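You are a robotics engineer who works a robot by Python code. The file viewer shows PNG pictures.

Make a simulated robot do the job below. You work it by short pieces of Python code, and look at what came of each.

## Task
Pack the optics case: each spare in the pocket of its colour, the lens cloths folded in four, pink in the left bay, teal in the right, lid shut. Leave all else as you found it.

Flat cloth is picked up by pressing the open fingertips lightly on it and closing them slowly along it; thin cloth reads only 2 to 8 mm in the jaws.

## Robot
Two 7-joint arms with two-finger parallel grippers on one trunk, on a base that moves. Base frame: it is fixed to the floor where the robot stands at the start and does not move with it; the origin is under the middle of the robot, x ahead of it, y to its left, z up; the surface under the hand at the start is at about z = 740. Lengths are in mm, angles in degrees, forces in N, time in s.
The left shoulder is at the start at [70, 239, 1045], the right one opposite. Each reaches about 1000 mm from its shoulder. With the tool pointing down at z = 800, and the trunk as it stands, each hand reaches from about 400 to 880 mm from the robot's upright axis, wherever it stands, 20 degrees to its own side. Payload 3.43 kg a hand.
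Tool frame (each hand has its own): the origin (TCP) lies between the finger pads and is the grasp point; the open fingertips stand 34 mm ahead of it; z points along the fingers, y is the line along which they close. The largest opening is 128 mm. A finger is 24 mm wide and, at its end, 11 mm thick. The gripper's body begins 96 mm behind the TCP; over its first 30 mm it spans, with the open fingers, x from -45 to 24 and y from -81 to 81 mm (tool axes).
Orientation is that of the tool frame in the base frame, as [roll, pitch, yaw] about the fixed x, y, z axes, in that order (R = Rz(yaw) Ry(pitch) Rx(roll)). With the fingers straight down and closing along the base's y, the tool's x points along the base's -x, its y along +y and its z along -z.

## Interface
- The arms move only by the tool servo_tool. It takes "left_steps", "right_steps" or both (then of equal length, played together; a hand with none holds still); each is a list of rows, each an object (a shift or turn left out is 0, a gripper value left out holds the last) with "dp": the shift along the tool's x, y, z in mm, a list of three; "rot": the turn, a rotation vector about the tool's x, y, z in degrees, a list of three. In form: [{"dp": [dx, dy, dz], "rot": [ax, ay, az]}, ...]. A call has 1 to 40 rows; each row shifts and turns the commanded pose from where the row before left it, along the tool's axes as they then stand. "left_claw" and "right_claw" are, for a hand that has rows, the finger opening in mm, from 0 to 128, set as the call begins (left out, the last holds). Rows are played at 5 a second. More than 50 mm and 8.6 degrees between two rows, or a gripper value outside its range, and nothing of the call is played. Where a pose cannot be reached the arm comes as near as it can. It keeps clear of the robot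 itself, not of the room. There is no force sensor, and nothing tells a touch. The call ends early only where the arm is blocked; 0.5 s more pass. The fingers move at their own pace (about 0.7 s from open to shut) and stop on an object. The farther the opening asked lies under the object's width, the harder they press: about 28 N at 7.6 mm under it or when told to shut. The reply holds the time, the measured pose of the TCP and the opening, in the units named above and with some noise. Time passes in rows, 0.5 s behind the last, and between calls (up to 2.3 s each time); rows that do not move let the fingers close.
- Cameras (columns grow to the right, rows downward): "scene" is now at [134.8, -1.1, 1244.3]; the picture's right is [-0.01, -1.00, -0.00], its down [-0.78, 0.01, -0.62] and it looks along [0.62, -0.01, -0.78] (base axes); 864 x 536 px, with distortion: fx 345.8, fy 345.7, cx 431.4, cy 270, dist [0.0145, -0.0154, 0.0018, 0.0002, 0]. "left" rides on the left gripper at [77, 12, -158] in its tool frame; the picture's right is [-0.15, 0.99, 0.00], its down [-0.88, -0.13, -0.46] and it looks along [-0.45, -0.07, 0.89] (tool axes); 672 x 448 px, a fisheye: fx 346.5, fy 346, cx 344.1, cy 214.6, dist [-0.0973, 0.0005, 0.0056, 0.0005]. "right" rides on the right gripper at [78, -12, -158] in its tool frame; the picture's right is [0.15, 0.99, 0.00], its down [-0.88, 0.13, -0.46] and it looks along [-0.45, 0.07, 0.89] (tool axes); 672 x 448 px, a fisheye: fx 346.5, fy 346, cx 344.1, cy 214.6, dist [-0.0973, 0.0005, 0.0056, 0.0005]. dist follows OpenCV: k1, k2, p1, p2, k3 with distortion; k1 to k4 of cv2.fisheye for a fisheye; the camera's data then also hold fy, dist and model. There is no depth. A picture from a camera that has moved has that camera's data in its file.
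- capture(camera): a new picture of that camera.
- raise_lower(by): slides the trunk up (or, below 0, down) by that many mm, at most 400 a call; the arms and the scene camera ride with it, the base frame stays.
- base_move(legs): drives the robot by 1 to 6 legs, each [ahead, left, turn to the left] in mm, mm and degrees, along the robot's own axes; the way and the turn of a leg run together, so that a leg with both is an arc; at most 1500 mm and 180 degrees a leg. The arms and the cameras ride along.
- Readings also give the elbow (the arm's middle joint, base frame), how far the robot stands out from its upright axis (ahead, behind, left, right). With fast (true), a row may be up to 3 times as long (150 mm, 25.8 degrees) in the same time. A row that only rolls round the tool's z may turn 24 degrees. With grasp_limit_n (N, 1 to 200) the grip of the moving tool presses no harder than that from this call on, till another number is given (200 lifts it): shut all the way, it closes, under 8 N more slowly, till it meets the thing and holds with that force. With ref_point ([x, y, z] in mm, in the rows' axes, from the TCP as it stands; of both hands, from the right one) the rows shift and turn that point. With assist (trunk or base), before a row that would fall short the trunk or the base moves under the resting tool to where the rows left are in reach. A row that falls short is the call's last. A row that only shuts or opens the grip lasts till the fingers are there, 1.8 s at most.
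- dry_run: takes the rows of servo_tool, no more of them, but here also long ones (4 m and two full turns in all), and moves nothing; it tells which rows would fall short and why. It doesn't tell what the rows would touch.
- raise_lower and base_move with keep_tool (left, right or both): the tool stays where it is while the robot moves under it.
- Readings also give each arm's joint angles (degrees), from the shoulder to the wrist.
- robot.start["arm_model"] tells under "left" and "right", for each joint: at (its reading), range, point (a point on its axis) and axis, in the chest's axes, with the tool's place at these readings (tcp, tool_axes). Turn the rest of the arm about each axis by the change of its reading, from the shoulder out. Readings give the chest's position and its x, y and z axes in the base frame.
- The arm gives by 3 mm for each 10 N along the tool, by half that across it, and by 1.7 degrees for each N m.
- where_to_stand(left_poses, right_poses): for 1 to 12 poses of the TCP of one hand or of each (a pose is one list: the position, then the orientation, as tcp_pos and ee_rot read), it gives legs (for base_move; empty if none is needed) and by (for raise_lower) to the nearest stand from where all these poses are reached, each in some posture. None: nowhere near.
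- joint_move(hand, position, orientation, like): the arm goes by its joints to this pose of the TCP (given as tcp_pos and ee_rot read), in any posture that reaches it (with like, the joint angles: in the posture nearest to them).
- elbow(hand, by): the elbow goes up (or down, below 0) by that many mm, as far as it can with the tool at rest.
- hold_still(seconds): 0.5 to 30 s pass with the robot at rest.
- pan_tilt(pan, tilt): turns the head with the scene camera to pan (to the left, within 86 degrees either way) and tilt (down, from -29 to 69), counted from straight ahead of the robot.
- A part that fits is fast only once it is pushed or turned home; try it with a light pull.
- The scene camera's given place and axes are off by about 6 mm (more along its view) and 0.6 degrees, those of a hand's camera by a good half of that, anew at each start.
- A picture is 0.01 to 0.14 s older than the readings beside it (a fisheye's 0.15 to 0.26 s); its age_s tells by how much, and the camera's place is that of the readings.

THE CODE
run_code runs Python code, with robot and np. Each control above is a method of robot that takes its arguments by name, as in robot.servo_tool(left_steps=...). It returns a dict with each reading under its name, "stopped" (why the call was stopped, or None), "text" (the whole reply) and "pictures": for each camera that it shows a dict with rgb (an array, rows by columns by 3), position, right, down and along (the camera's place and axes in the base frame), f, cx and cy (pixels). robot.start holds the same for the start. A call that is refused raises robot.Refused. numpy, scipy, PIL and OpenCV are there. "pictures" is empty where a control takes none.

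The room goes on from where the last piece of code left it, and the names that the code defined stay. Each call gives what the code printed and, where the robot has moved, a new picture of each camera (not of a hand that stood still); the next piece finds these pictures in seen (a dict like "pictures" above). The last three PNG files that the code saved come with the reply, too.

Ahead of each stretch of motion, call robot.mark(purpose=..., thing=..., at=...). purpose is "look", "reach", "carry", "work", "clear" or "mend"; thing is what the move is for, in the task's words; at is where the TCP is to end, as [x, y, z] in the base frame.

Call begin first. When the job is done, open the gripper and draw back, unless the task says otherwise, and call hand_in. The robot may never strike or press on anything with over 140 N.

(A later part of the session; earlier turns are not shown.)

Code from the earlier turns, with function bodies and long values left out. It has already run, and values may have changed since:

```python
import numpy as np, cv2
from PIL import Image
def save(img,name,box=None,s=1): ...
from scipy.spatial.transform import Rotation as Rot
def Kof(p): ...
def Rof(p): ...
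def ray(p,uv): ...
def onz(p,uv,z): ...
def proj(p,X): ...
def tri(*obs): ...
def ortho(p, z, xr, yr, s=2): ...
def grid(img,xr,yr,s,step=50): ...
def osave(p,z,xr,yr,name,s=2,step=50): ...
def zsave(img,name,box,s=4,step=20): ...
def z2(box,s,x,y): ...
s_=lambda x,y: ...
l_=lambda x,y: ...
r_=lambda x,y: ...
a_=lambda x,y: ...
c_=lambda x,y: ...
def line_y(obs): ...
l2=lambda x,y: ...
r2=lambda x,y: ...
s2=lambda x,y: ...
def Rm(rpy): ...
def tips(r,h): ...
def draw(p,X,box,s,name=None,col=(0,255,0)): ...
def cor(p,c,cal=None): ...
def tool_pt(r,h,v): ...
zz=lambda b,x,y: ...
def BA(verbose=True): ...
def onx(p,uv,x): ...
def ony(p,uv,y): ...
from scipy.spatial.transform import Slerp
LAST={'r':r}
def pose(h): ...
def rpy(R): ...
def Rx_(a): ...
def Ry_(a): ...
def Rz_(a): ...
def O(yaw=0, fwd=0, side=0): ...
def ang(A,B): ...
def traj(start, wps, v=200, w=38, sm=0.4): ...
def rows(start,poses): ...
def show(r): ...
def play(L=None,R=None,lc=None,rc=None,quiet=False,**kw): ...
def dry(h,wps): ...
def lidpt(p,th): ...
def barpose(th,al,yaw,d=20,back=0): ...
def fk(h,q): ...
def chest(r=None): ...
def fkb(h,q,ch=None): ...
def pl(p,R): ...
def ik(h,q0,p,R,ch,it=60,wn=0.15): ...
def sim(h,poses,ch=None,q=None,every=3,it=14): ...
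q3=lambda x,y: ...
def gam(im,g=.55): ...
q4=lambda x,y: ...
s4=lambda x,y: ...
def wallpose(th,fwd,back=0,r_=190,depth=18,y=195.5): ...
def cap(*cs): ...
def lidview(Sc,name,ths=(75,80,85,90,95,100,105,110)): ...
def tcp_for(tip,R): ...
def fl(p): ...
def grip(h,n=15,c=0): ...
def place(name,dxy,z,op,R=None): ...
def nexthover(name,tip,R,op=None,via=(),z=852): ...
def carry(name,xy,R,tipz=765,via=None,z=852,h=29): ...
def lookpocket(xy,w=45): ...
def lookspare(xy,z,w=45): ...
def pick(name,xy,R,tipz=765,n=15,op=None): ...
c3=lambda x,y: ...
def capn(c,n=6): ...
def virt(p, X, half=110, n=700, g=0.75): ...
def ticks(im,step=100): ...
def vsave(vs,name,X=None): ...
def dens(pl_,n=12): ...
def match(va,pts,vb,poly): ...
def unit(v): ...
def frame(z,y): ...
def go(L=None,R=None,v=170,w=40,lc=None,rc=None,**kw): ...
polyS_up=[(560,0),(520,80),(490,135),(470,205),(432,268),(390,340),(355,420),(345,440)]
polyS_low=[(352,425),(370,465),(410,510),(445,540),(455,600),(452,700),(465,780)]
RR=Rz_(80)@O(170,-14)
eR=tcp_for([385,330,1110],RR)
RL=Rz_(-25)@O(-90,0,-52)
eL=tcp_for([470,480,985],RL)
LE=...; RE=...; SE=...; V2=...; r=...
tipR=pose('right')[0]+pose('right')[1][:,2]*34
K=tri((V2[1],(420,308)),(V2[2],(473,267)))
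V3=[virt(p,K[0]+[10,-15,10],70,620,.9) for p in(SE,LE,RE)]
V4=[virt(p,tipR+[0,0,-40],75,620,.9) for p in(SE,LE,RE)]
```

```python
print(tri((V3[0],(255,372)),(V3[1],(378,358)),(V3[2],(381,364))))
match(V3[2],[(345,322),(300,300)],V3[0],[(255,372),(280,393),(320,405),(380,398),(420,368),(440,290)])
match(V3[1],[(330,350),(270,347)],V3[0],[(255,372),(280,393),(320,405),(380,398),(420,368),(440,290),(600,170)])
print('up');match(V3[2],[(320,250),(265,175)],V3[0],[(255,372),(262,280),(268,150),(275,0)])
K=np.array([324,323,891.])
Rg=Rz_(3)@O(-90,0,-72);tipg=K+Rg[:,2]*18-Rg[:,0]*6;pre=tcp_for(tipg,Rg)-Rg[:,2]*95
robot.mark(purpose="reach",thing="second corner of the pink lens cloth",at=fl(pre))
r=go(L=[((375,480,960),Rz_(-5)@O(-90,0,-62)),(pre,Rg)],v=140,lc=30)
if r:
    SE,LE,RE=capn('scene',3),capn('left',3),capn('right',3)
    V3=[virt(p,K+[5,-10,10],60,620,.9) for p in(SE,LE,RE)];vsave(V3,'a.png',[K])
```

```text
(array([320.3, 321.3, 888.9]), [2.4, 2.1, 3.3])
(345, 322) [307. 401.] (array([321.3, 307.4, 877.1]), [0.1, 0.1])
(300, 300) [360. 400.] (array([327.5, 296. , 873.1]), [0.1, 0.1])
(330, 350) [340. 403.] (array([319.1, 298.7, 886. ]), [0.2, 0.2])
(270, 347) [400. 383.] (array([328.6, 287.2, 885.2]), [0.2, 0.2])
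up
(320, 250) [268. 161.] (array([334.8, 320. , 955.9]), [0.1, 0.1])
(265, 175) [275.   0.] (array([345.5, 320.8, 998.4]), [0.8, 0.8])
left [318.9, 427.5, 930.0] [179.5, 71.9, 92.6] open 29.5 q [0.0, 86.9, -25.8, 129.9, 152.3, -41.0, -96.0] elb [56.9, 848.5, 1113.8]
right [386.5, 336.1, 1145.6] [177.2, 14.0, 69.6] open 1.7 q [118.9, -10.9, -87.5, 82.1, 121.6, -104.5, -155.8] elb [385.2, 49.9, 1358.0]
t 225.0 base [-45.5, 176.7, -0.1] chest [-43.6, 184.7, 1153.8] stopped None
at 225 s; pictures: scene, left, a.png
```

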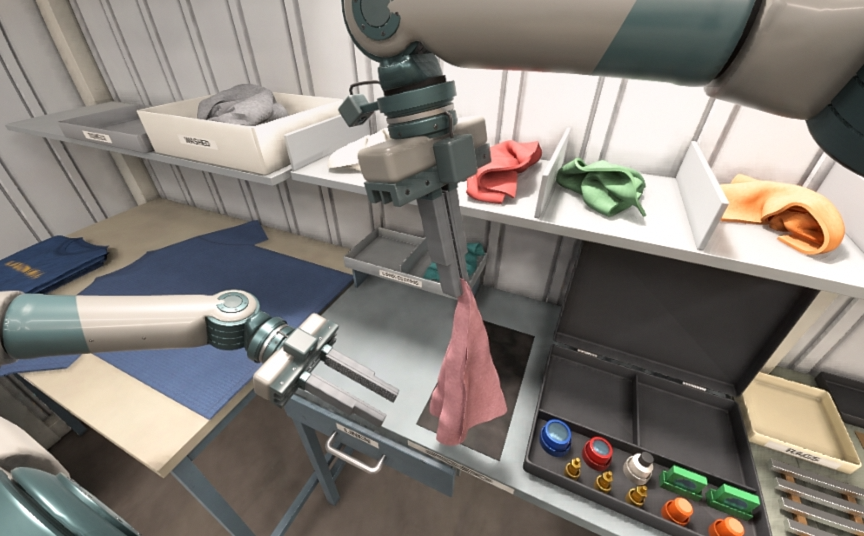

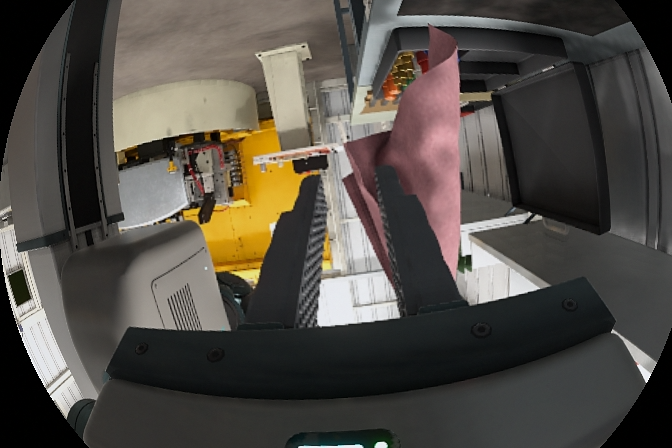

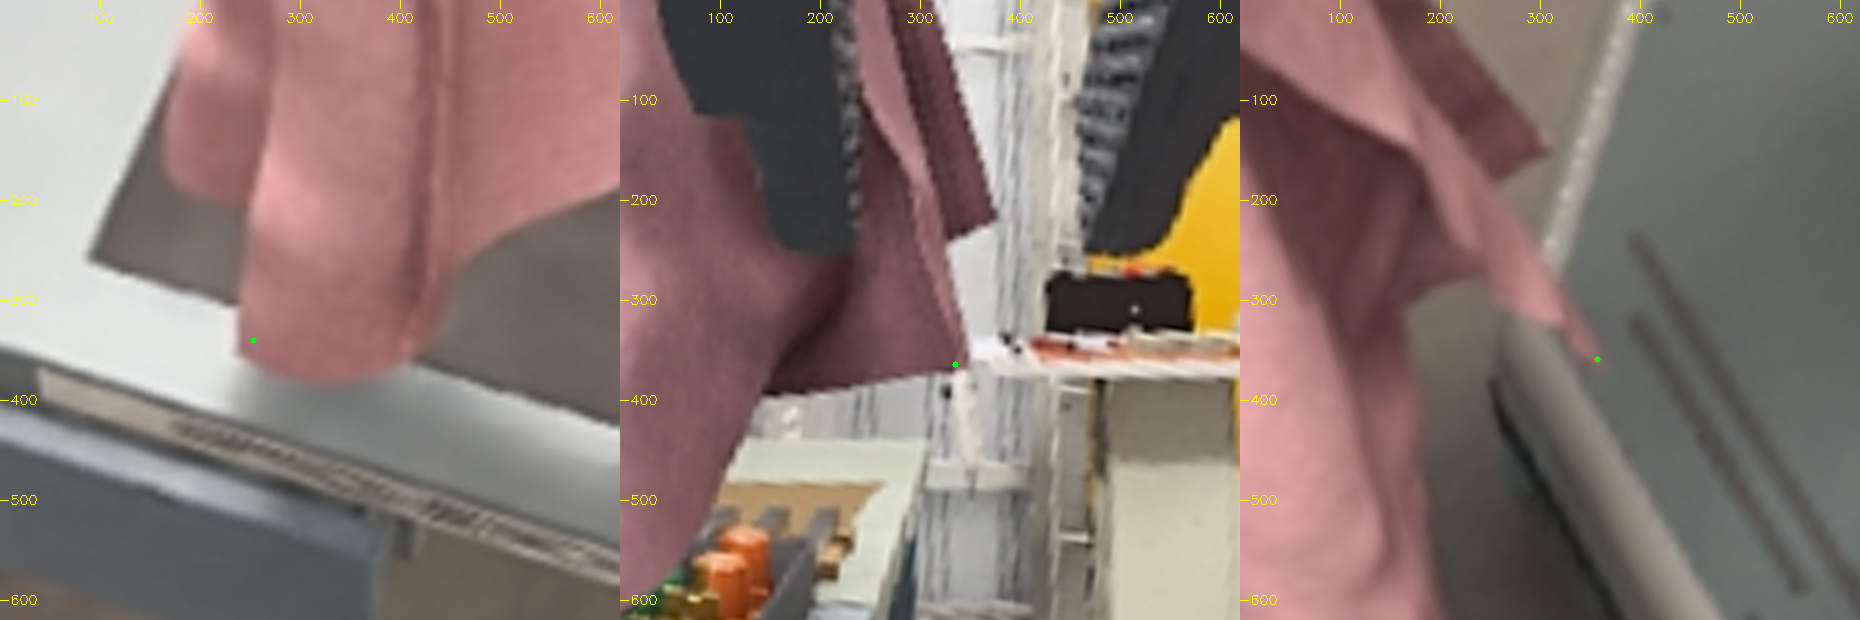

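```python
Kt=tri((V3[0],(237,353)),(V3[1],(348,366)),(V3[2],(358,362)));print(Kt);K=Kt[0]
Rg=Ry_(8)@Rz_(3)@O(-90,0,-72);tipg=K+Rg[:,2]*18-Rg[:,0]*6+[1,0,0];g=tcp_for(tipg,Rg)
robot.mark(purpose="reach",thing="second corner of the pink lens cloth",at=fl(g))
r=go(L=[(g-Rg[:,2]*35,Rg),(g,Rg,70)],v=110)
if r:
    r=grip('left',25);print(r['left_opening'])
    SE,LE,RE=capn('scene',3),capn('left',3),capn('right',3)
    V3=[virt(p,K+[5,-10,10],60,620,.9) for p in(SE,LE,RE)];vsave(V3,'a.png',[K])
```

```text
(array([322.1, 324.3, 890.3]), [1.7, 0.7, 2.1])
left [323.9, 338.0, 901.5] [-154.9, 70.1, 116.5] open 29.5 q [18.0, 69.6, -40.6, 133.0, 124.1, -39.1, -60.6] elb [100.3, 815.4, 1002.7]
right [386.4, 336.1, 1145.6] [177.2, 14.0, 69.6] open 1.7 q [118.9, -10.9, -87.5, 82.1, 121.6, -104.5, -155.8] elb [384.6, 55.2, 1356.3]
t 227.3 base [-45.5, 176.7, -0.1] chest [-43.4, 184.4, 1154.0] stopped None
1.8
at 229 s; pictures: scene, left, a.png
```

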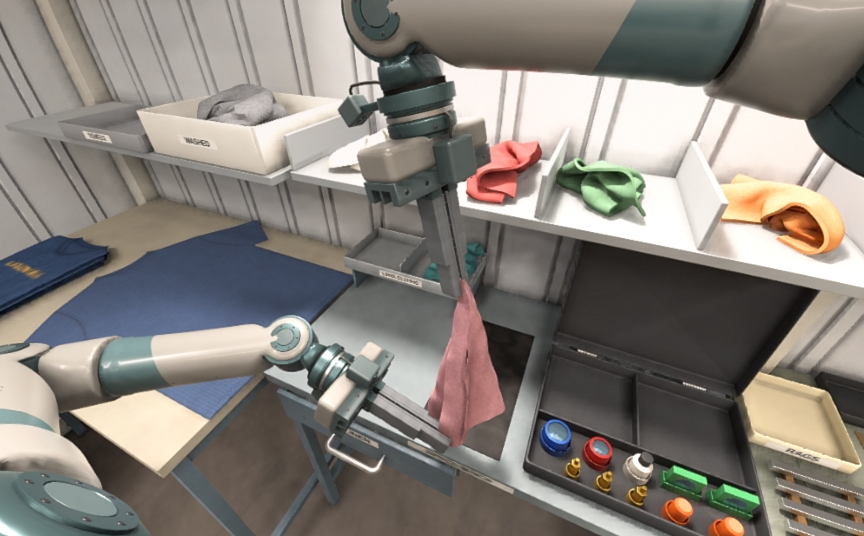

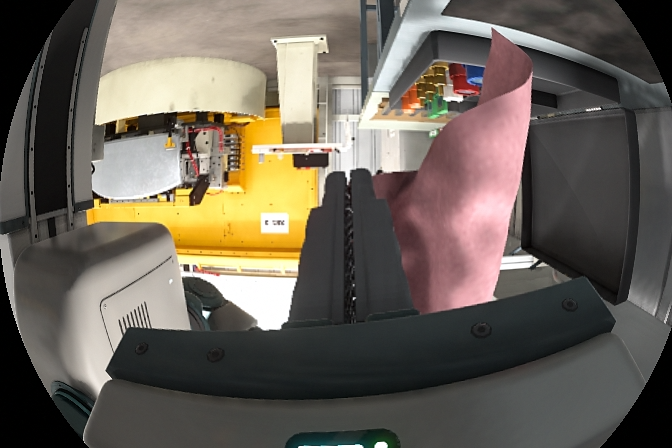

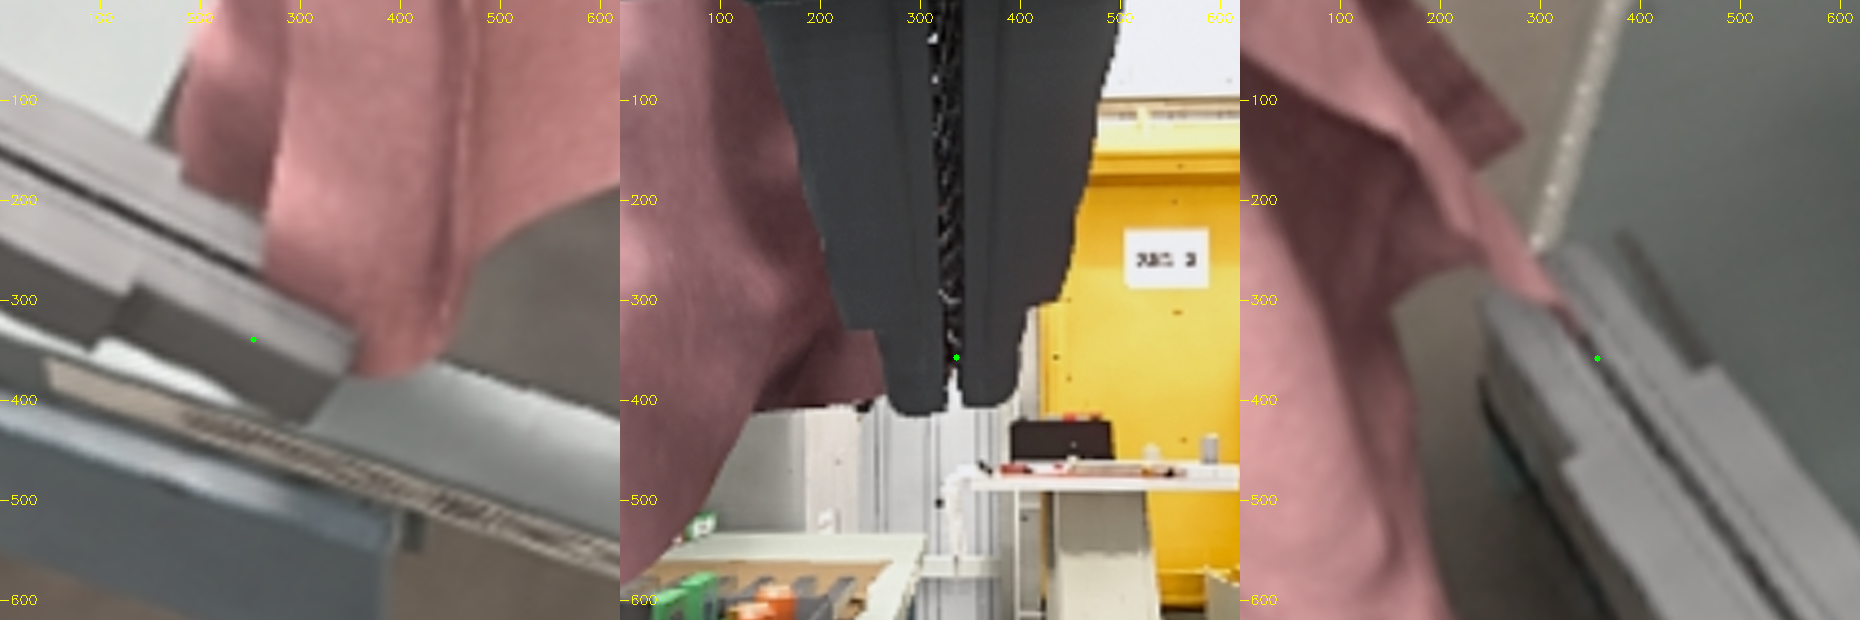

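```python
CP={'left':np.array([6,0,16.]),'right':np.array([6,0,16.])}
def cpos(h): p,R=pose(h);return p+R@CP[h]
def sl(A,B,t): return Slerp([0,1],Rot.from_matrix(np.array([A,B])))(t).as_matrix()
def both(Ls,Rs,**kw):
    for h,ps in(('left',Ls),('right',Rs)):
        sub=ps if len(ps)<=40 else ps[::2]+[ps[-1]]
        t=robot.dry_run(**{h+'_steps':rows(pose(h),sub)})['text']
        if 'every row' not in t: print('NOT RUN',t);return None
    return play(L=Ls,R=Rs,**kw)
def swing(cl,cr,RLf,RRf,N=20,slack=8):
    a0,b0=cpos('left'),cpos('right');cl=np.array(cl,float);cr=np.array(cr,float);Ls=[];Rs=[]
    for i in range(1,N+1):
        u=i/N;t=.5*u+.5*(3*u*u-2*u**3)
        m=(a0+b0)/2*(1-t)+(cl+cr)/2*t;d=unit(unit(a0-b0)*(1-t)+unit(cl-cr)*t);Ln=np.linalg.norm(a0-b0)*(1-t)+np.linalg.norm(cl-cr)*t-slack*np.sin(np.pi*t)
        A=sl(pose('left')[1],RLf,t);B=sl(pose('right')[1],RRf,t)
        Ls.append((m+d*Ln/2-A@CP['left'],A));Rs.append((m-d*Ln/2-B@CP['right'],B))
    return Ls,Rs
print(cpos('left'),cpos('right'),np.linalg.norm(cpos('left')-cpos('right')))
RLf=O(-90,0,-10);RRf=Rz_(-12)@O(-90,0,64)
Ls,Rs=swing([345,660,1010],[345,417,1010],RLf,RRf,N=18)
robot.mark(purpose="work",thing="pink lens cloth",at=fl(Ls[-1][0]))
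r=both(Ls,Rs)
if r: r=robot.hold_still(seconds=1);LAST['r']=r
```

```text
[322.6 324.4 891.7] [ 387.7  337.7 1128.6] 246.0636038611493
left [347.8, 656.3, 1028.0] [180.0, 9.8, 89.7] open 1.8 q [33.6, 87.8, -13.0, 122.0, 107.6, -102.6, -53.6] elb [63.6, 848.2, 1149.2]
right [341.9, 401.9, 1012.0] [-179.4, -64.1, 77.7] open 1.7 q [80.6, 11.2, -88.4, 133.5, 32.2, -52.9, -120.9] elb [445.2, -111.7, 1083.9]
t 232.6 base [-45.5, 176.7, -0.1] chest [-43.5, 182.5, 1154.1] stopped None
at 234 s; pictures: scene, right, left
```

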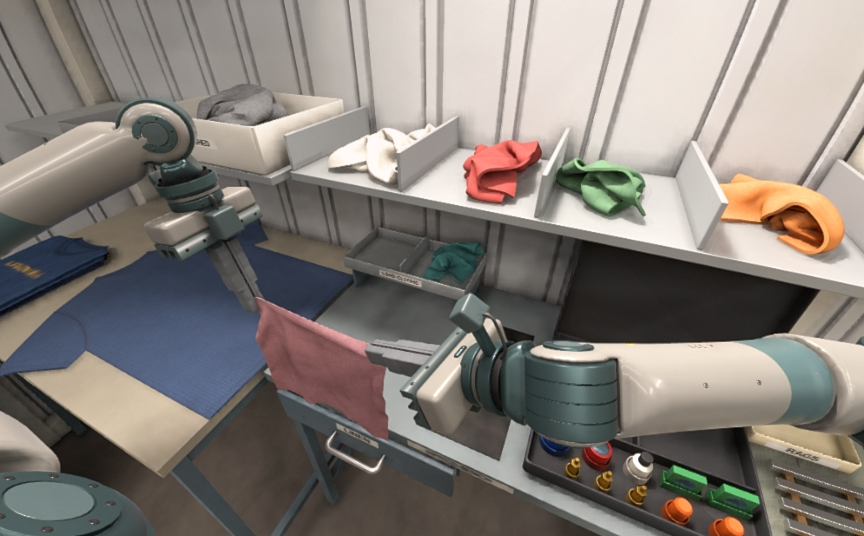

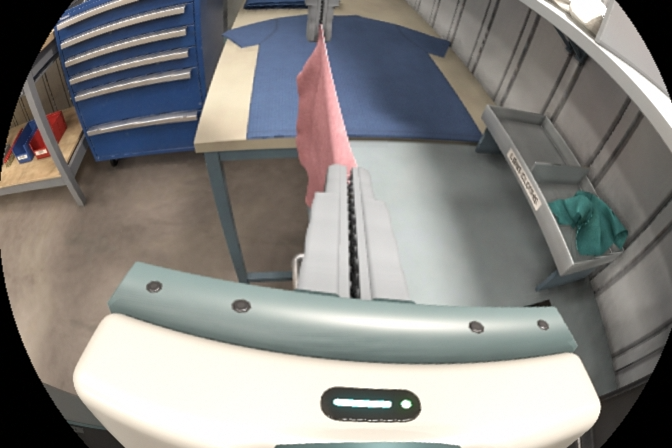

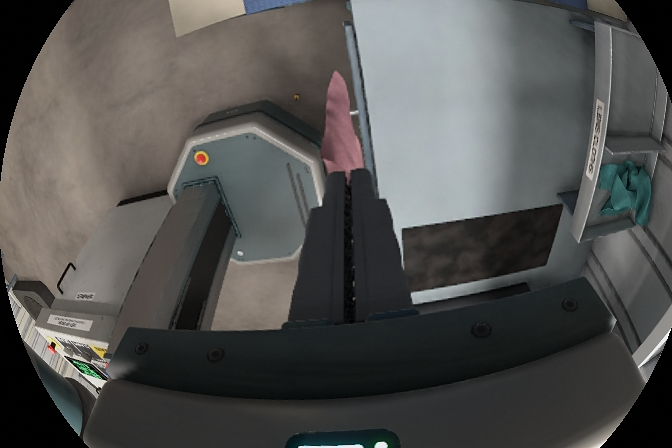

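```python
SE,LE,RE=capn('scene',3),capn('left',3),capn('right',3)
V2=[virt(p,[345,540,890],190,620,.9) for p in(SE,RE,LE)];vsave(V2,'a.png',[cpos('left'),cpos('right')])
print(cpos('left'),cpos('right'))
print(onx(SE,(388,439),345),onx(SE,(277,388),345),tri((SE,(277,388)),(LE,(336,70))))
```

```text
[ 347.8  659.4 1011.2] [ 345.1  418.5 1010.4]
[345.  424.9 769.3] [345.  679.5 767.3] (array([341.7, 672.5, 776.5]), [0.5, 0.5])
at 234 s; pictures: a.png
```

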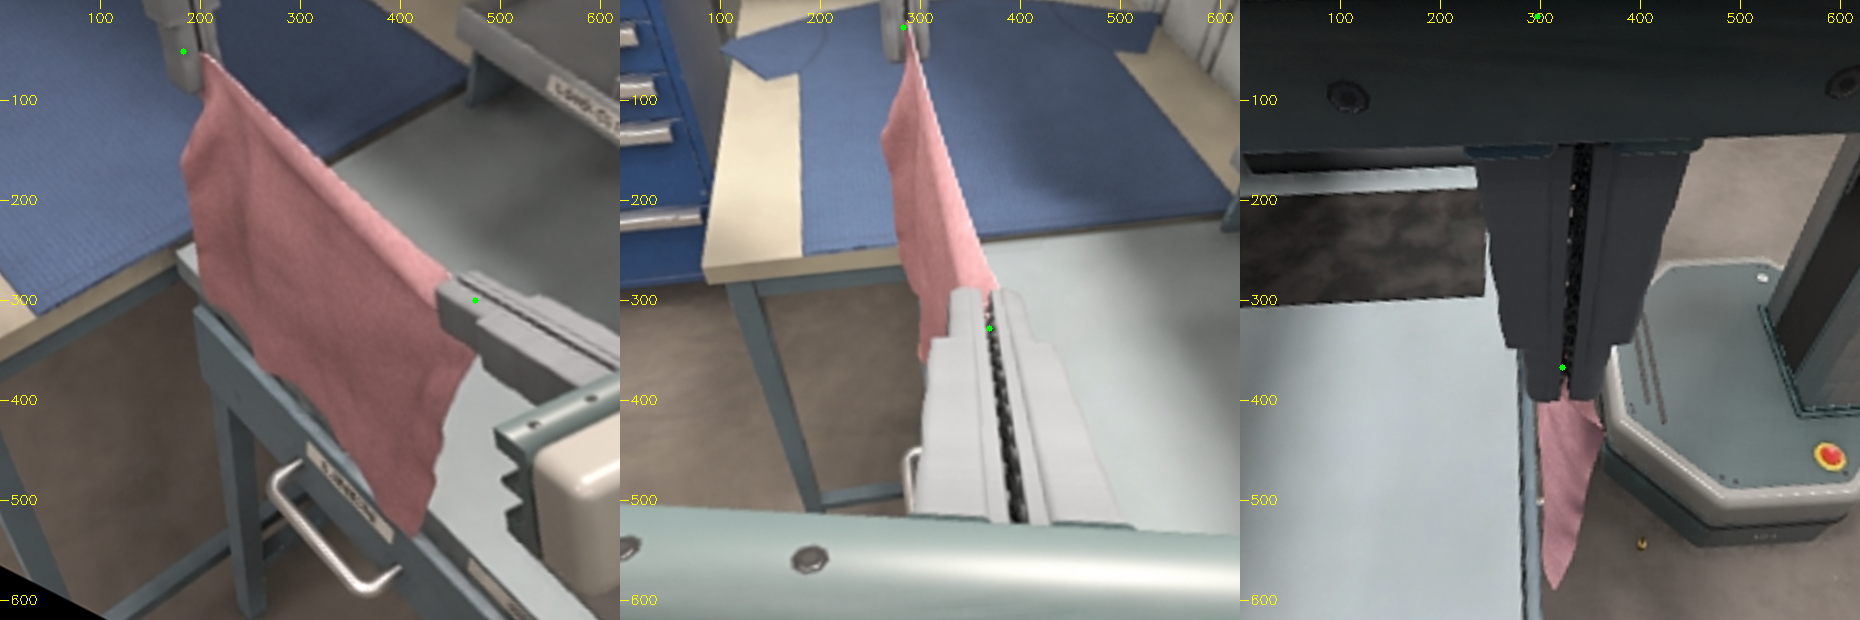

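```python
def pair(pts,RLf,RRf,v=110,dL=None,dR=None):
    # pts: waypoints of the held edge's middle; dL,dR: final offsets of the corners from it
    a0,b0=cpos('left'),cpos('right');m0=(a0+b0)/2;I=np.eye(3)
    ms=np.array([p for p,_ in traj((m0,I),[(q[:3],I)+tuple(q[3:]) for q in pts],v=v,sm=.5)])
    s=np.cumsum(np.linalg.norm(np.diff(np.r_[[m0],ms],axis=0),axis=1));s=np.clip(s/s[-1],0,1)
    dL=a0-m0 if dL is None else np.array(dL,float);dR=b0-m0 if dR is None else np.array(dR,float);Ls=[];Rs=[]
    for m,t in zip(ms,s):
        A=sl(pose('left')[1],RLf,t);B=sl(pose('right')[1],RRf,t)
        Ls.append((m+(a0-m0)*(1-t)+dL*t-A@CP['left'],A));Rs.append((m+(b0-m0)*(1-t)+dR*t-B@CP['right'],B))
    return Ls,Rs
RLf=Ry_(-15)@O(-90,0,-5);RRf=Rz_(-5)@O(-90,0,62)
Ls,Rs=pair([(360,535,940),(440,535,900),(525,535,850),(568,535,825)],RLf,RRf,dL=[0,121,0],dR=[0,-121,0])
robot.mark(purpose="work",thing="pink lens cloth",at=fl(Ls[-1][0]))
r=both(Ls,Rs)
if r:
    SE,LE,RE=capn('scene',3),capn('left',3),capn('right',3)
    xr,yr=(340,620),(380,720)
    Image.fromarray(np.hstack([grid(ortho(p,741,xr,yr,2),xr,yr,2,20) for p in(SE,LE)])).save('a.png')
```

```text
left [562.8, 651.0, 840.6] [165.1, 4.9, 88.7] open 1.8 q [39.0, 60.5, -31.4, 100.6, 67.3, -88.8, -65.4] elb [189.4, 785.8, 995.8]
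right [566.6, 394.9, 828.5] [179.8, -62.4, 84.8] open 1.7 q [87.9, 6.8, -122.6, 84.2, 40.6, 8.2, -133.3] elb [450.6, -81.6, 1122.9]
t 238.2 base [-45.5, 176.7, -0.1] chest [-42.5, 182.2, 1154.9] stopped None
at 238 s; pictures: scene, right, left, a.png
```

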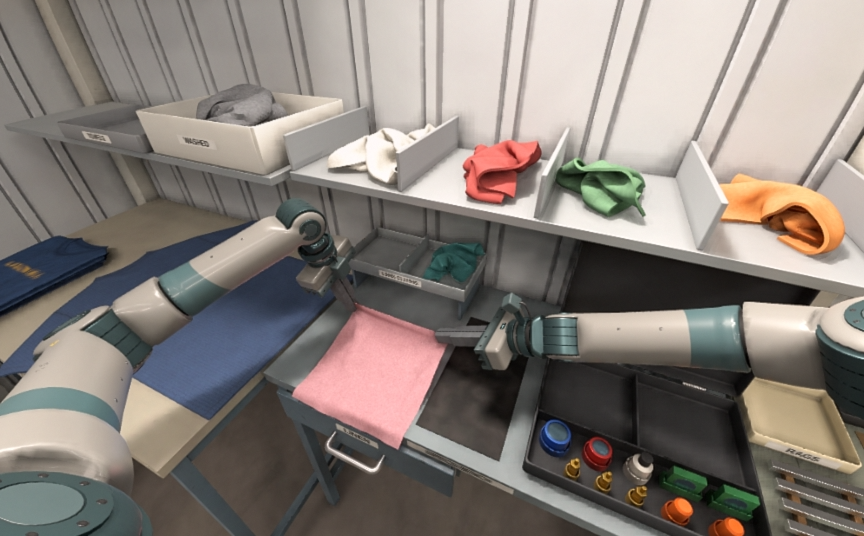

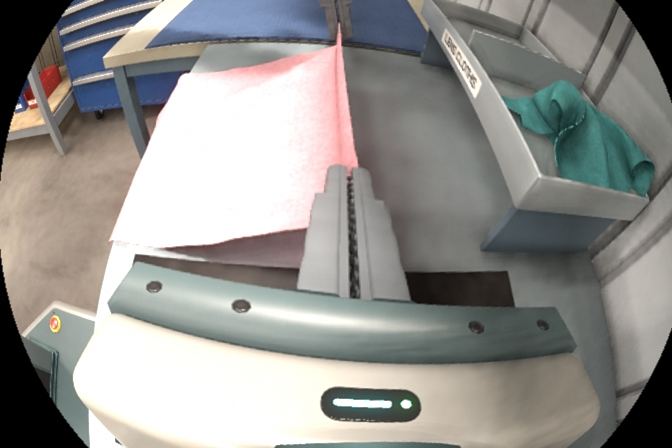

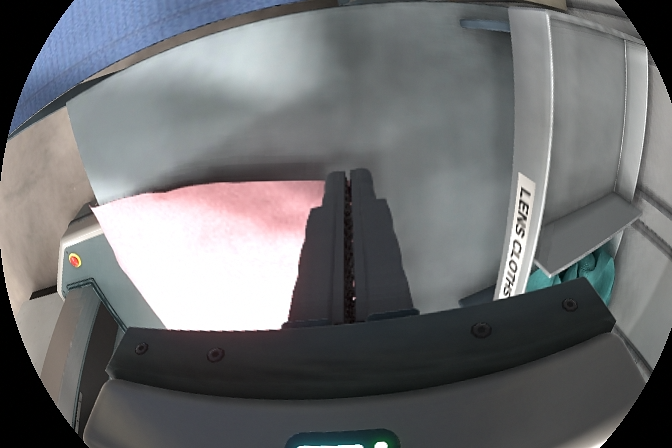

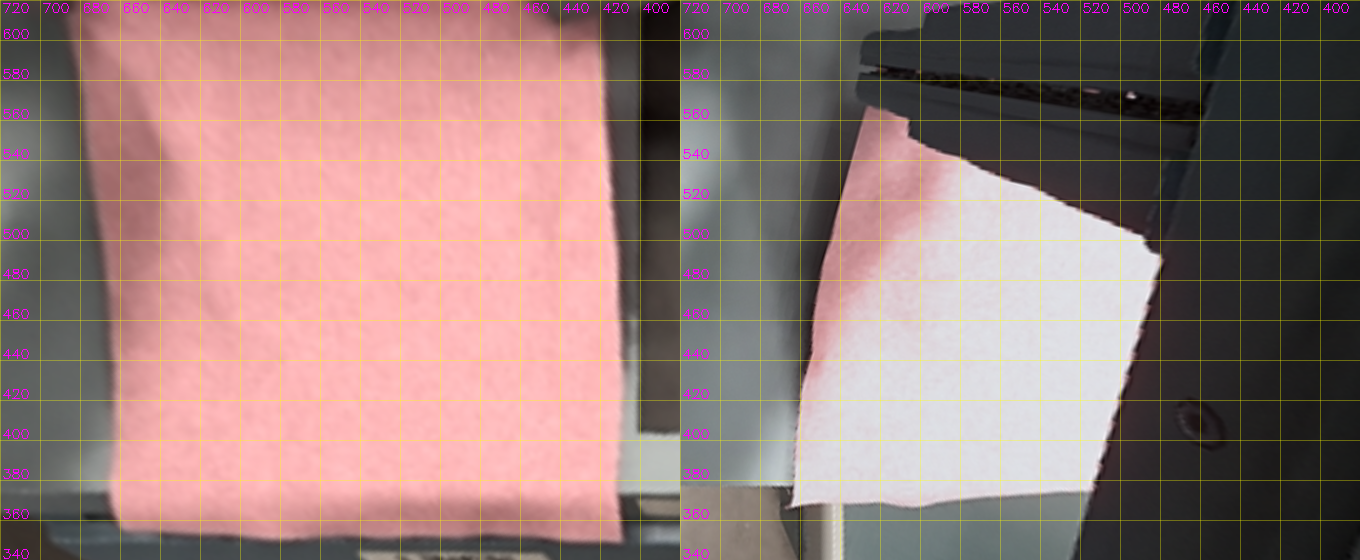

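```python
RLf=Ry_(-22)@O(-90,0,-3);RRf=Rz_(-5)@O(-90,0,62)
Ls,Rs=pair([(600,535,815),(618,535,805)],RLf,RRf,v=70,dL=[0,123,0],dR=[0,-123,0])
robot.mark(purpose="work",thing="pink lens cloth",at=fl(Ls[-1][0]))
r=both(Ls,Rs)
if r:
    SE,LE,RE=capn('scene',3),capn('left',3),capn('right',3)
    xr,yr=(340,640),(380,720)
    Image.fromarray(np.hstack([grid(ortho(p,741,xr,yr,2),xr,yr,2,20) for p in(SE,LE,RE)])).save('a.png');print(cpos('left'),cpos('right'))
```

```text
left [611.5, 652.9, 819.6] [157.9, 2.5, 88.8] open 1.8 q [39.3, 56.6, -32.9, 96.4, 59.2, -81.8, -67.3] elb [207.0, 766.7, 981.1]
right [616.0, 395.7, 806.2] [179.2, -61.7, 85.9] open 1.7 q [89.4, 0.2, -132.4, 70.1, 43.4, 20.8, -129.4] elb [452.3, -37.4, 1126.0]
t 240.3 base [-45.5, 176.7, -0.1] chest [-41.9, 183.3, 1154.3] stopped None
[617.6 658.1 804.5] [617.4 412.6 803.9]
at 240 s; pictures: scene, right, left
```

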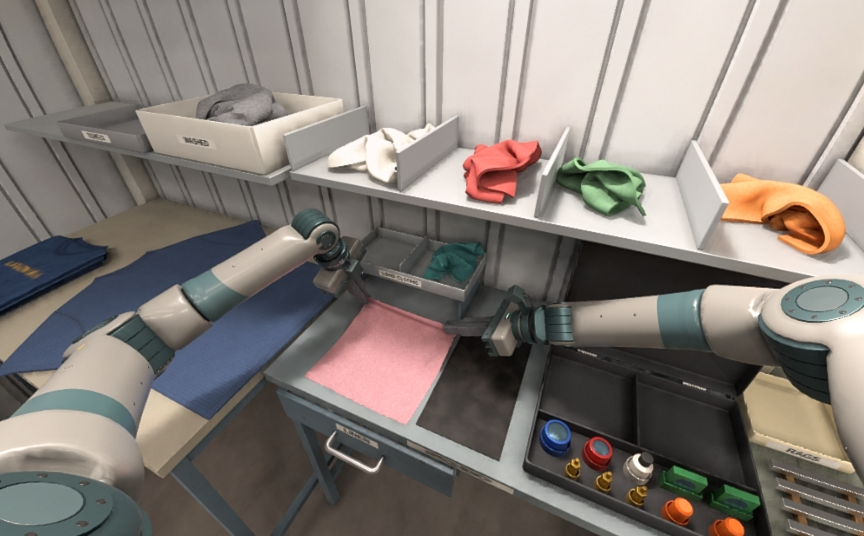

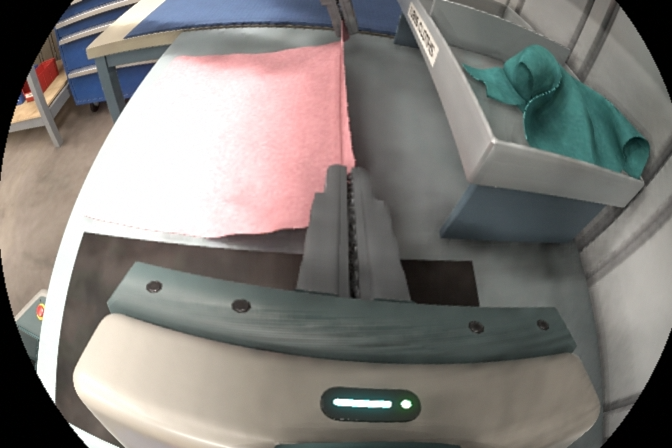

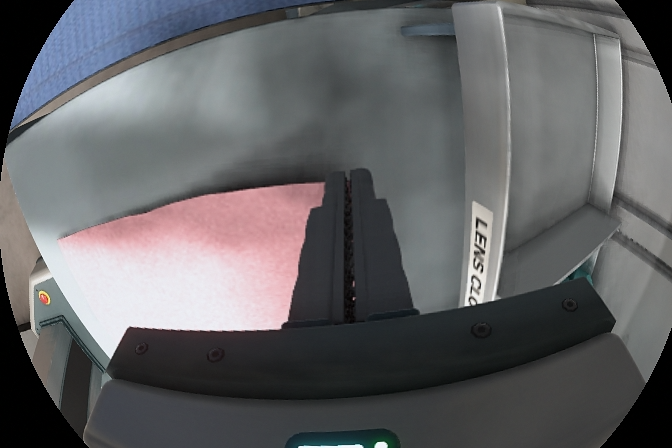

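```python
Image.fromarray(np.hstack([grid(ortho(p,741,xr,yr,2),xr,yr,2,20) for p in(SE,LE)])).save('b.png')
print(onz(SE,(404.5,424),741),onz(SE,(306.5,374.5),741),onz(LE,(58,240),741),onz(RE,(84,216),741),onz(RE,(166,56),741))
for roll in(0,20,40):
    RLf=Ry_(-45)@O(-90,0,-3);RRf=Ry_(-roll)@Rz_(-5)@O(-90,0,60)
    Ls,Rs=pair([(590,535,838),(530,535,850),(460,535,820),(415,535,775)],RLf,RRf,v=90)
    print(roll,robot.dry_run(right_steps=rows(pose('right'),Rs))['text'],robot.dry_run(left_steps=rows(pose('left'),Ls))['text'])
```

```text
[395.5 419.4 741. ] [408.2 664.9 741. ] [407. 667. 741.] [397.6 419.4 741. ] [386.4 676.2 741. ]
0 every row is in reach every row is in reach
20 every row is in reach every row is in reach
40 every row is in reach every row is in reach
at 240 s; pictures: scene, b.png
```

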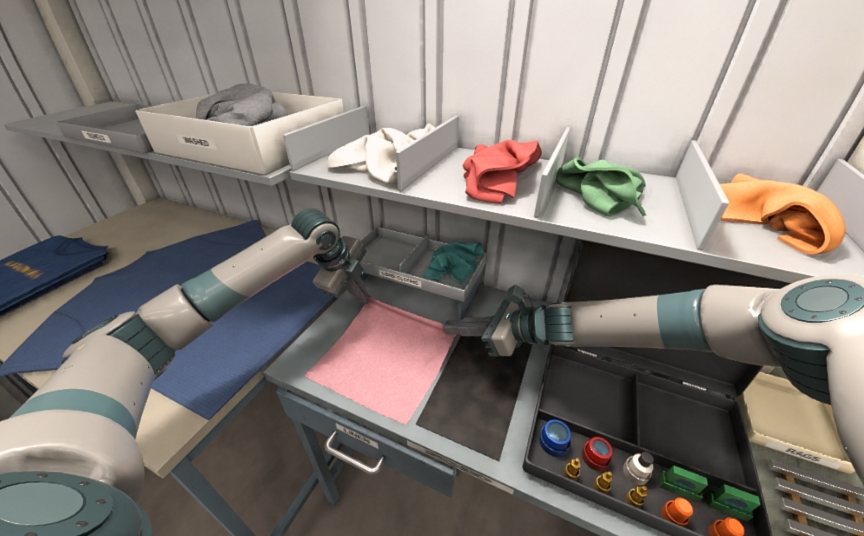

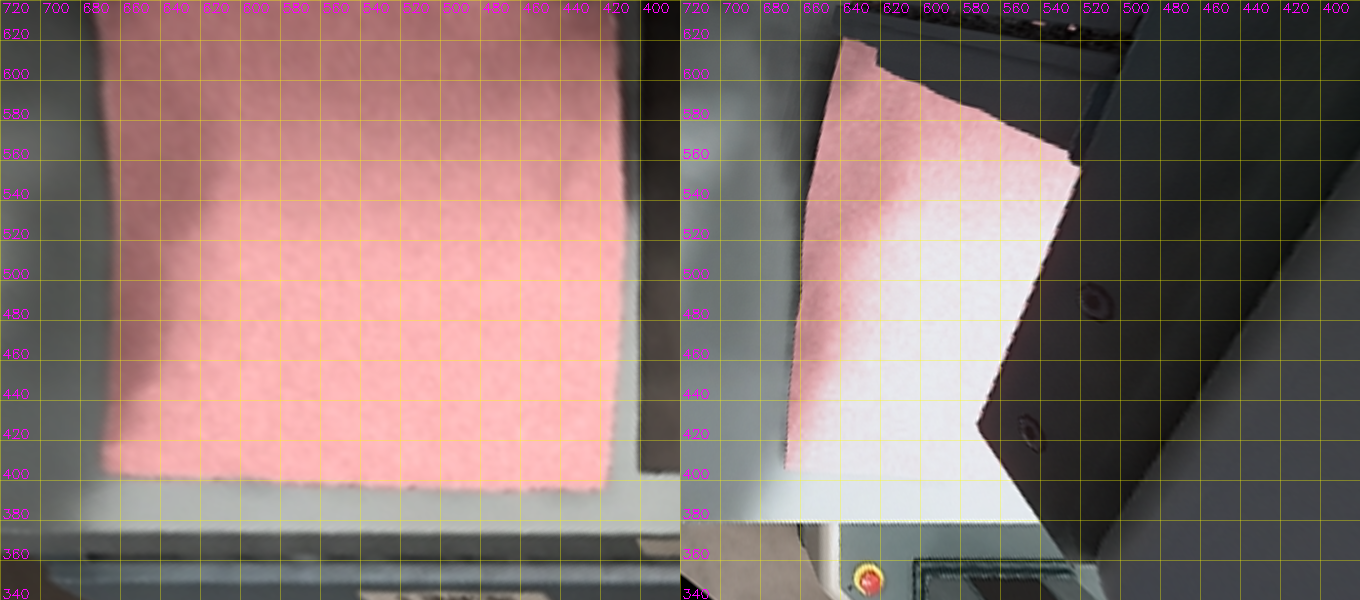

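```python
def handpts(h,p,R,op=2):
    s=1 if h=='left' else -1;yb=max(66,op/2+18)
    P=dict(tip=[[x,y*(op/2+t),34] for x in(-12,12) for y in(-1,1) for t in(0,10)],
      step=[[x,y*(op/2+19),-9] for x in(-12,12) for y in(-1,1)],
      body=[[x,y*yb,z] for x in(-28,26) for y in(-1,1) for z in(-96,-150)]+[[-47,y*25,z] for y in(-1,1) for z in(-96,-150)],
      cam=[[x,s*12+y,z] for x in(60,100) for y in(-22,22) for z in(-145,-190)],
      wrist=[np.array([0,0,-236])+R.T@(np.array(d)*48) for d in([1,0,0],[0,0,1],[0,0,-1],[.7,0,.7])])
    return {k:p+np.array(v)@R.T for k,v in P.items()}
def clear(h,poses,op=2):
    lo={};sh=999
    for p,R in poses:
        for k,v in handpts(h,p,R,op).items():
            lo[k]=min(lo.get(k,9999),v[:,2].min())
            sh=min(sh,np.min(np.maximum(581-v[:,0],np.maximum(1104-v[:,2],v[:,2]-1200))))
    print(h,'lowest',{k:int(v) for k,v in lo.items()},'shelf gap',int(sh))
RLf=Rz_(-2.5)@Ry_(-45)@O(-90,0,-3);RRf=Rz_(-8)@O(-90,0,54)@Rz_(-40)
print(RRf)
Ls,Rs=pair([(590,535,838),(530,537,850),(465,540,822),(424,542,780)],RLf,RRf,v=90,dL=[5,123.5,0],dR=[-5,-123.5,0])
clear('left',Ls);clear('right',Rs)
print(robot.dry_run(right_steps=rows(pose('right'),Rs))['text'],robot.dry_run(left_steps=rows(pose('left'),Ls))['text'])
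```

```text
[[-0.6  0.8  0.1]
 [ 0.5  0.3  0.8]
 [ 0.6  0.5 -0.6]]
left lowest {'tip': 759, 'step': 783, 'body': 811, 'cam': 883, 'wrist': 910} shelf gap 30
right lowest {'tip': 752, 'step': 773, 'body': 790, 'cam': 890, 'wrist': 873} shelf gap 71
every row is in reach every row is in reach
at 240 s; pictures: scene
```

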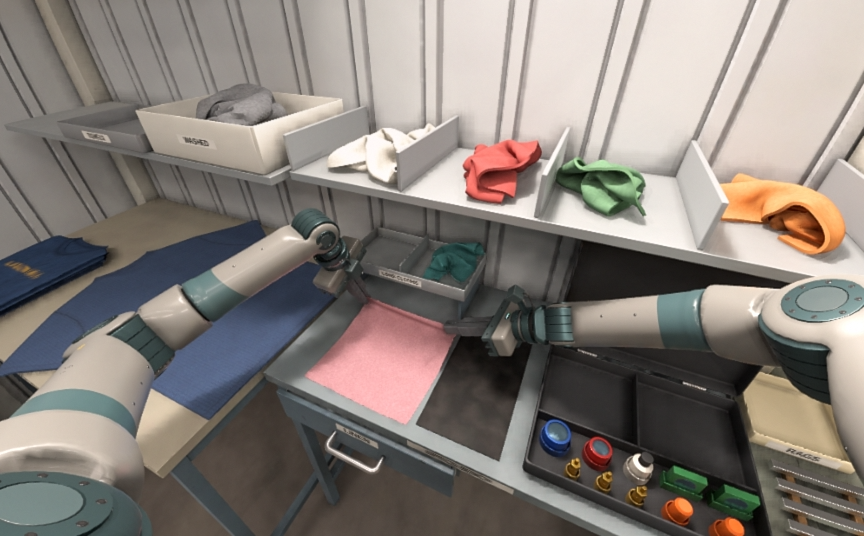

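```python
robot.mark(purpose="work",thing="pink lens cloth, first fold",at=fl(Ls[-1][0]))
r=both(Ls,Rs)
if r:
    SE,LE,RE=capn('scene',3),capn('left',3),capn('right',3)
    xr,yr=(360,600),(380,720)
    Image.fromarray(np.hstack([grid(ortho(p,741,xr,yr,2),xr,yr,2,20) for p in(SE,LE)])).save('b.png');print(cpos('left'),cpos('right'))
    vsave([virt(p,[450,540,750],170,700,1.2) for p in(SE,RE)],'a.png')
```

```text
left [417.2, 661.0, 791.9] [135.1, 2.3, 85.7] open 1.8 q [-0.6, 95.7, -43.5, 129.8, 1.0, -31.3, 1.8] elb [49.1, 847.3, 1175.2]
right [421.3, 403.4, 786.8] [138.9, -38.6, 136.8] open 1.7 q [82.2, 7.1, -118.6, 107.2, 15.6, -23.0, -150.4] elb [446.7, -83.6, 1082.0]
t 244.0 base [-45.5, 176.7, -0.1] chest [-44.7, 183.9, 1153.5] stopped None
[428.9 665.7 780.3] [419.6 419.4 781.1]
at 244 s; pictures: scene, right, left, b.png, a.png
```

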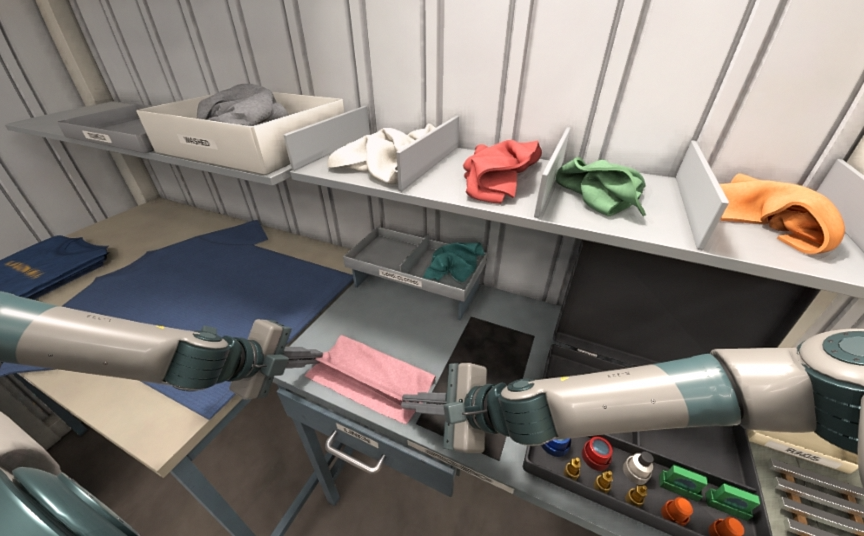

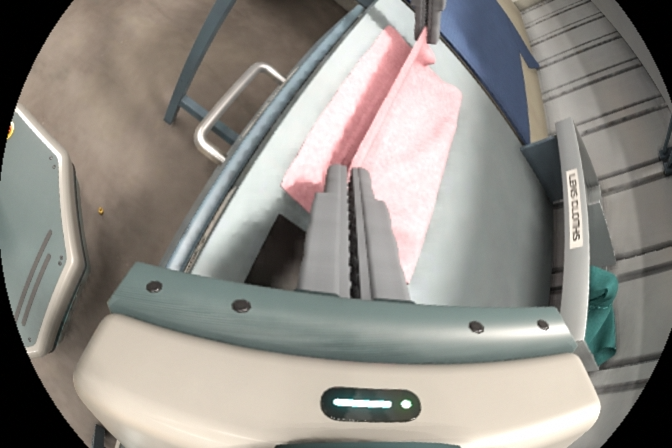

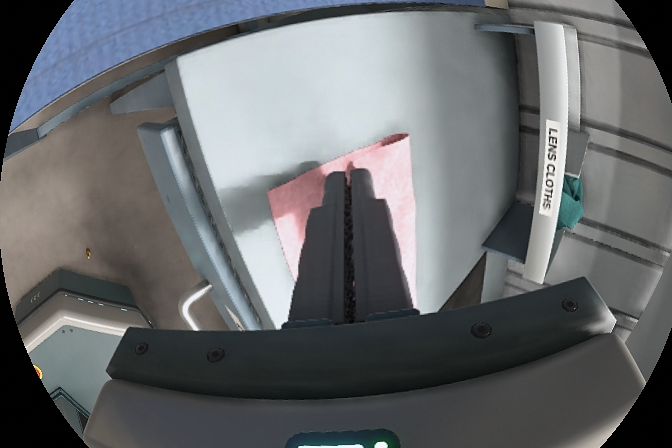

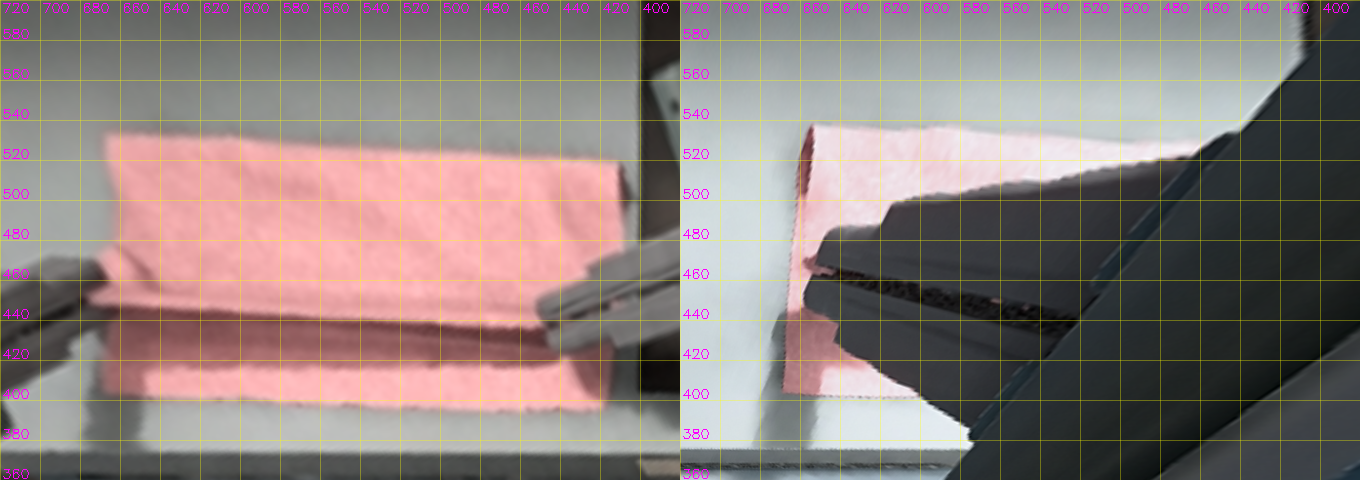

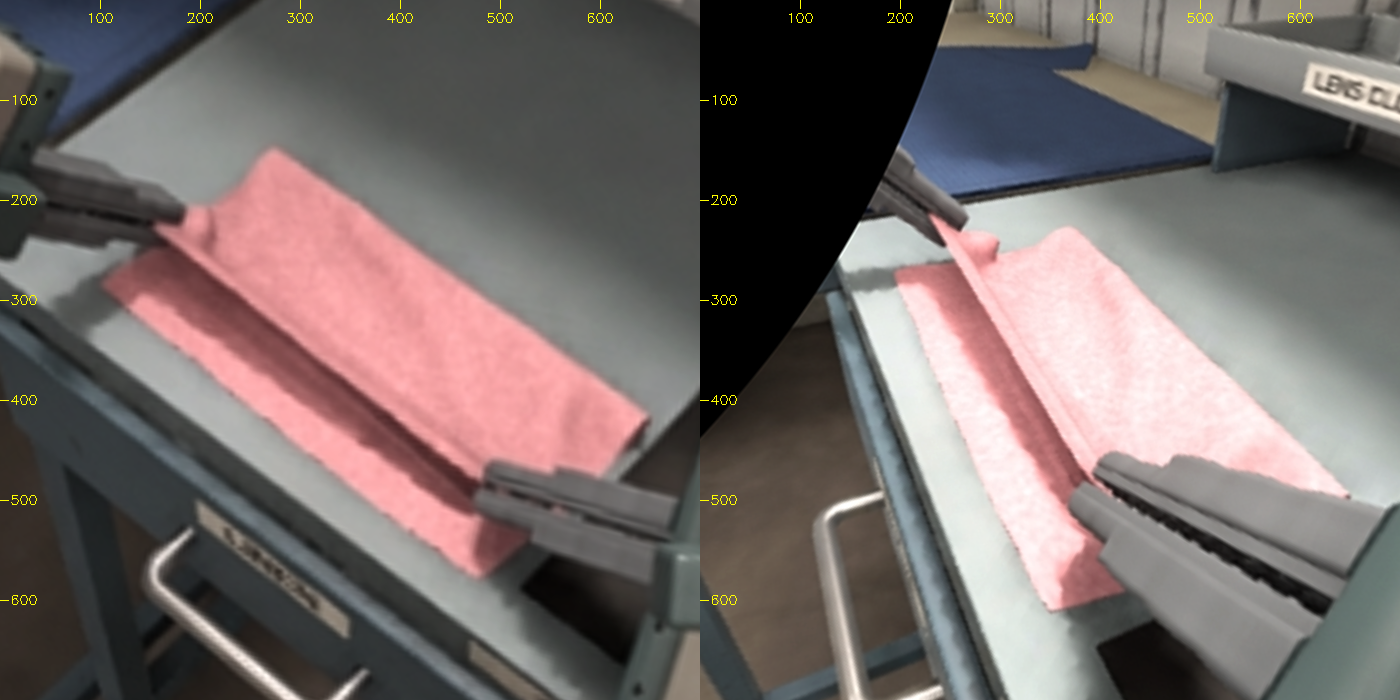

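```python
RLf=Rz_(-2.5)@Ry_(-52)@O(-90,0,-3)
Ls,Rs=pair([(412,542,777),(406,542,772.5)],RLf,RRf,v=45,dL=[5,124,-4],dR=[-5,-124,4])
clear('left',Ls,12);clear('right',Rs,12)
robot.mark(purpose="work",thing="pink lens cloth, first fold",at=fl(Ls[-1][0]))
r=both(Ls,Rs)
if r:
    r=play(L=[pose('left')],R=[pose('right')],lc=12,rc=12,quiet=True)
    (pl_,Rl),(pr,Rr)=pose('left'),pose('right')
    robot.mark(purpose="clear",thing="pink lens cloth",at=fl(pl_-Rl[:,2]*50))
    r=go(L=[(pl_-Rl[:,2]*50,Rl)],R=[(pr-Rr[:,2]*50,Rr)],v=70)
    SE,LE,RE=capn('scene',3),capn('left',3),capn('right',3)
    Image.fromarray(np.hstack([grid(gam(ortho(p,742,xr,yr,2),1.5),xr,yr,2,20) for p in(SE,LE)])).save('b.png')
    vsave([virt(p,[450,540,750],170,700,1.4) for p in(SE,RE)],'a.png')
```

```text
left lowest {'tip': 744, 'step': 763, 'body': 784, 'cam': 856, 'wrist': 875} shelf gap 197
right lowest {'tip': 746, 'step': 767, 'body': 786, 'cam': 886, 'wrist': 872} shelf gap 153
left [396.4, 661.4, 779.7] [127.7, 1.7, 85.0] open 1.8 q [1.5, 95.1, -55.0, 129.7, -29.1, -34.8, 24.5] elb [45.4, 849.3, 1165.2]
right [402.7, 401.2, 781.1] [138.2, -38.6, 137.1] open 1.7 q [80.1, 7.6, -118.0, 109.6, 13.0, -26.0, -150.3] elb [443.1, -87.7, 1065.1]
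t 245.5 base [-45.5, 176.7, -0.1] chest [-44.8, 183.8, 1153.5] stopped None
left [358.6, 665.7, 809.1] [127.7, 1.8, 85.0] open 11.7 q [2.3, 102.8, -61.9, 135.0, -39.4, -37.6, 35.9] elb [37.2, 844.7, 1220.5]
right [395.8, 363.6, 811.8] [138.5, -38.1, 137.0] open 11.4 q [83.6, 12.9, -117.9, 117.3, 15.1, -27.8, -151.6] elb [441.6, -125.2, 1091.1]
t 247.8 base [-45.5, 176.7, -0.1] chest [-44.9, 183.7, 1153.8] stopped None
at 248 s; pictures: scene, right, left, b.png, a.png
```

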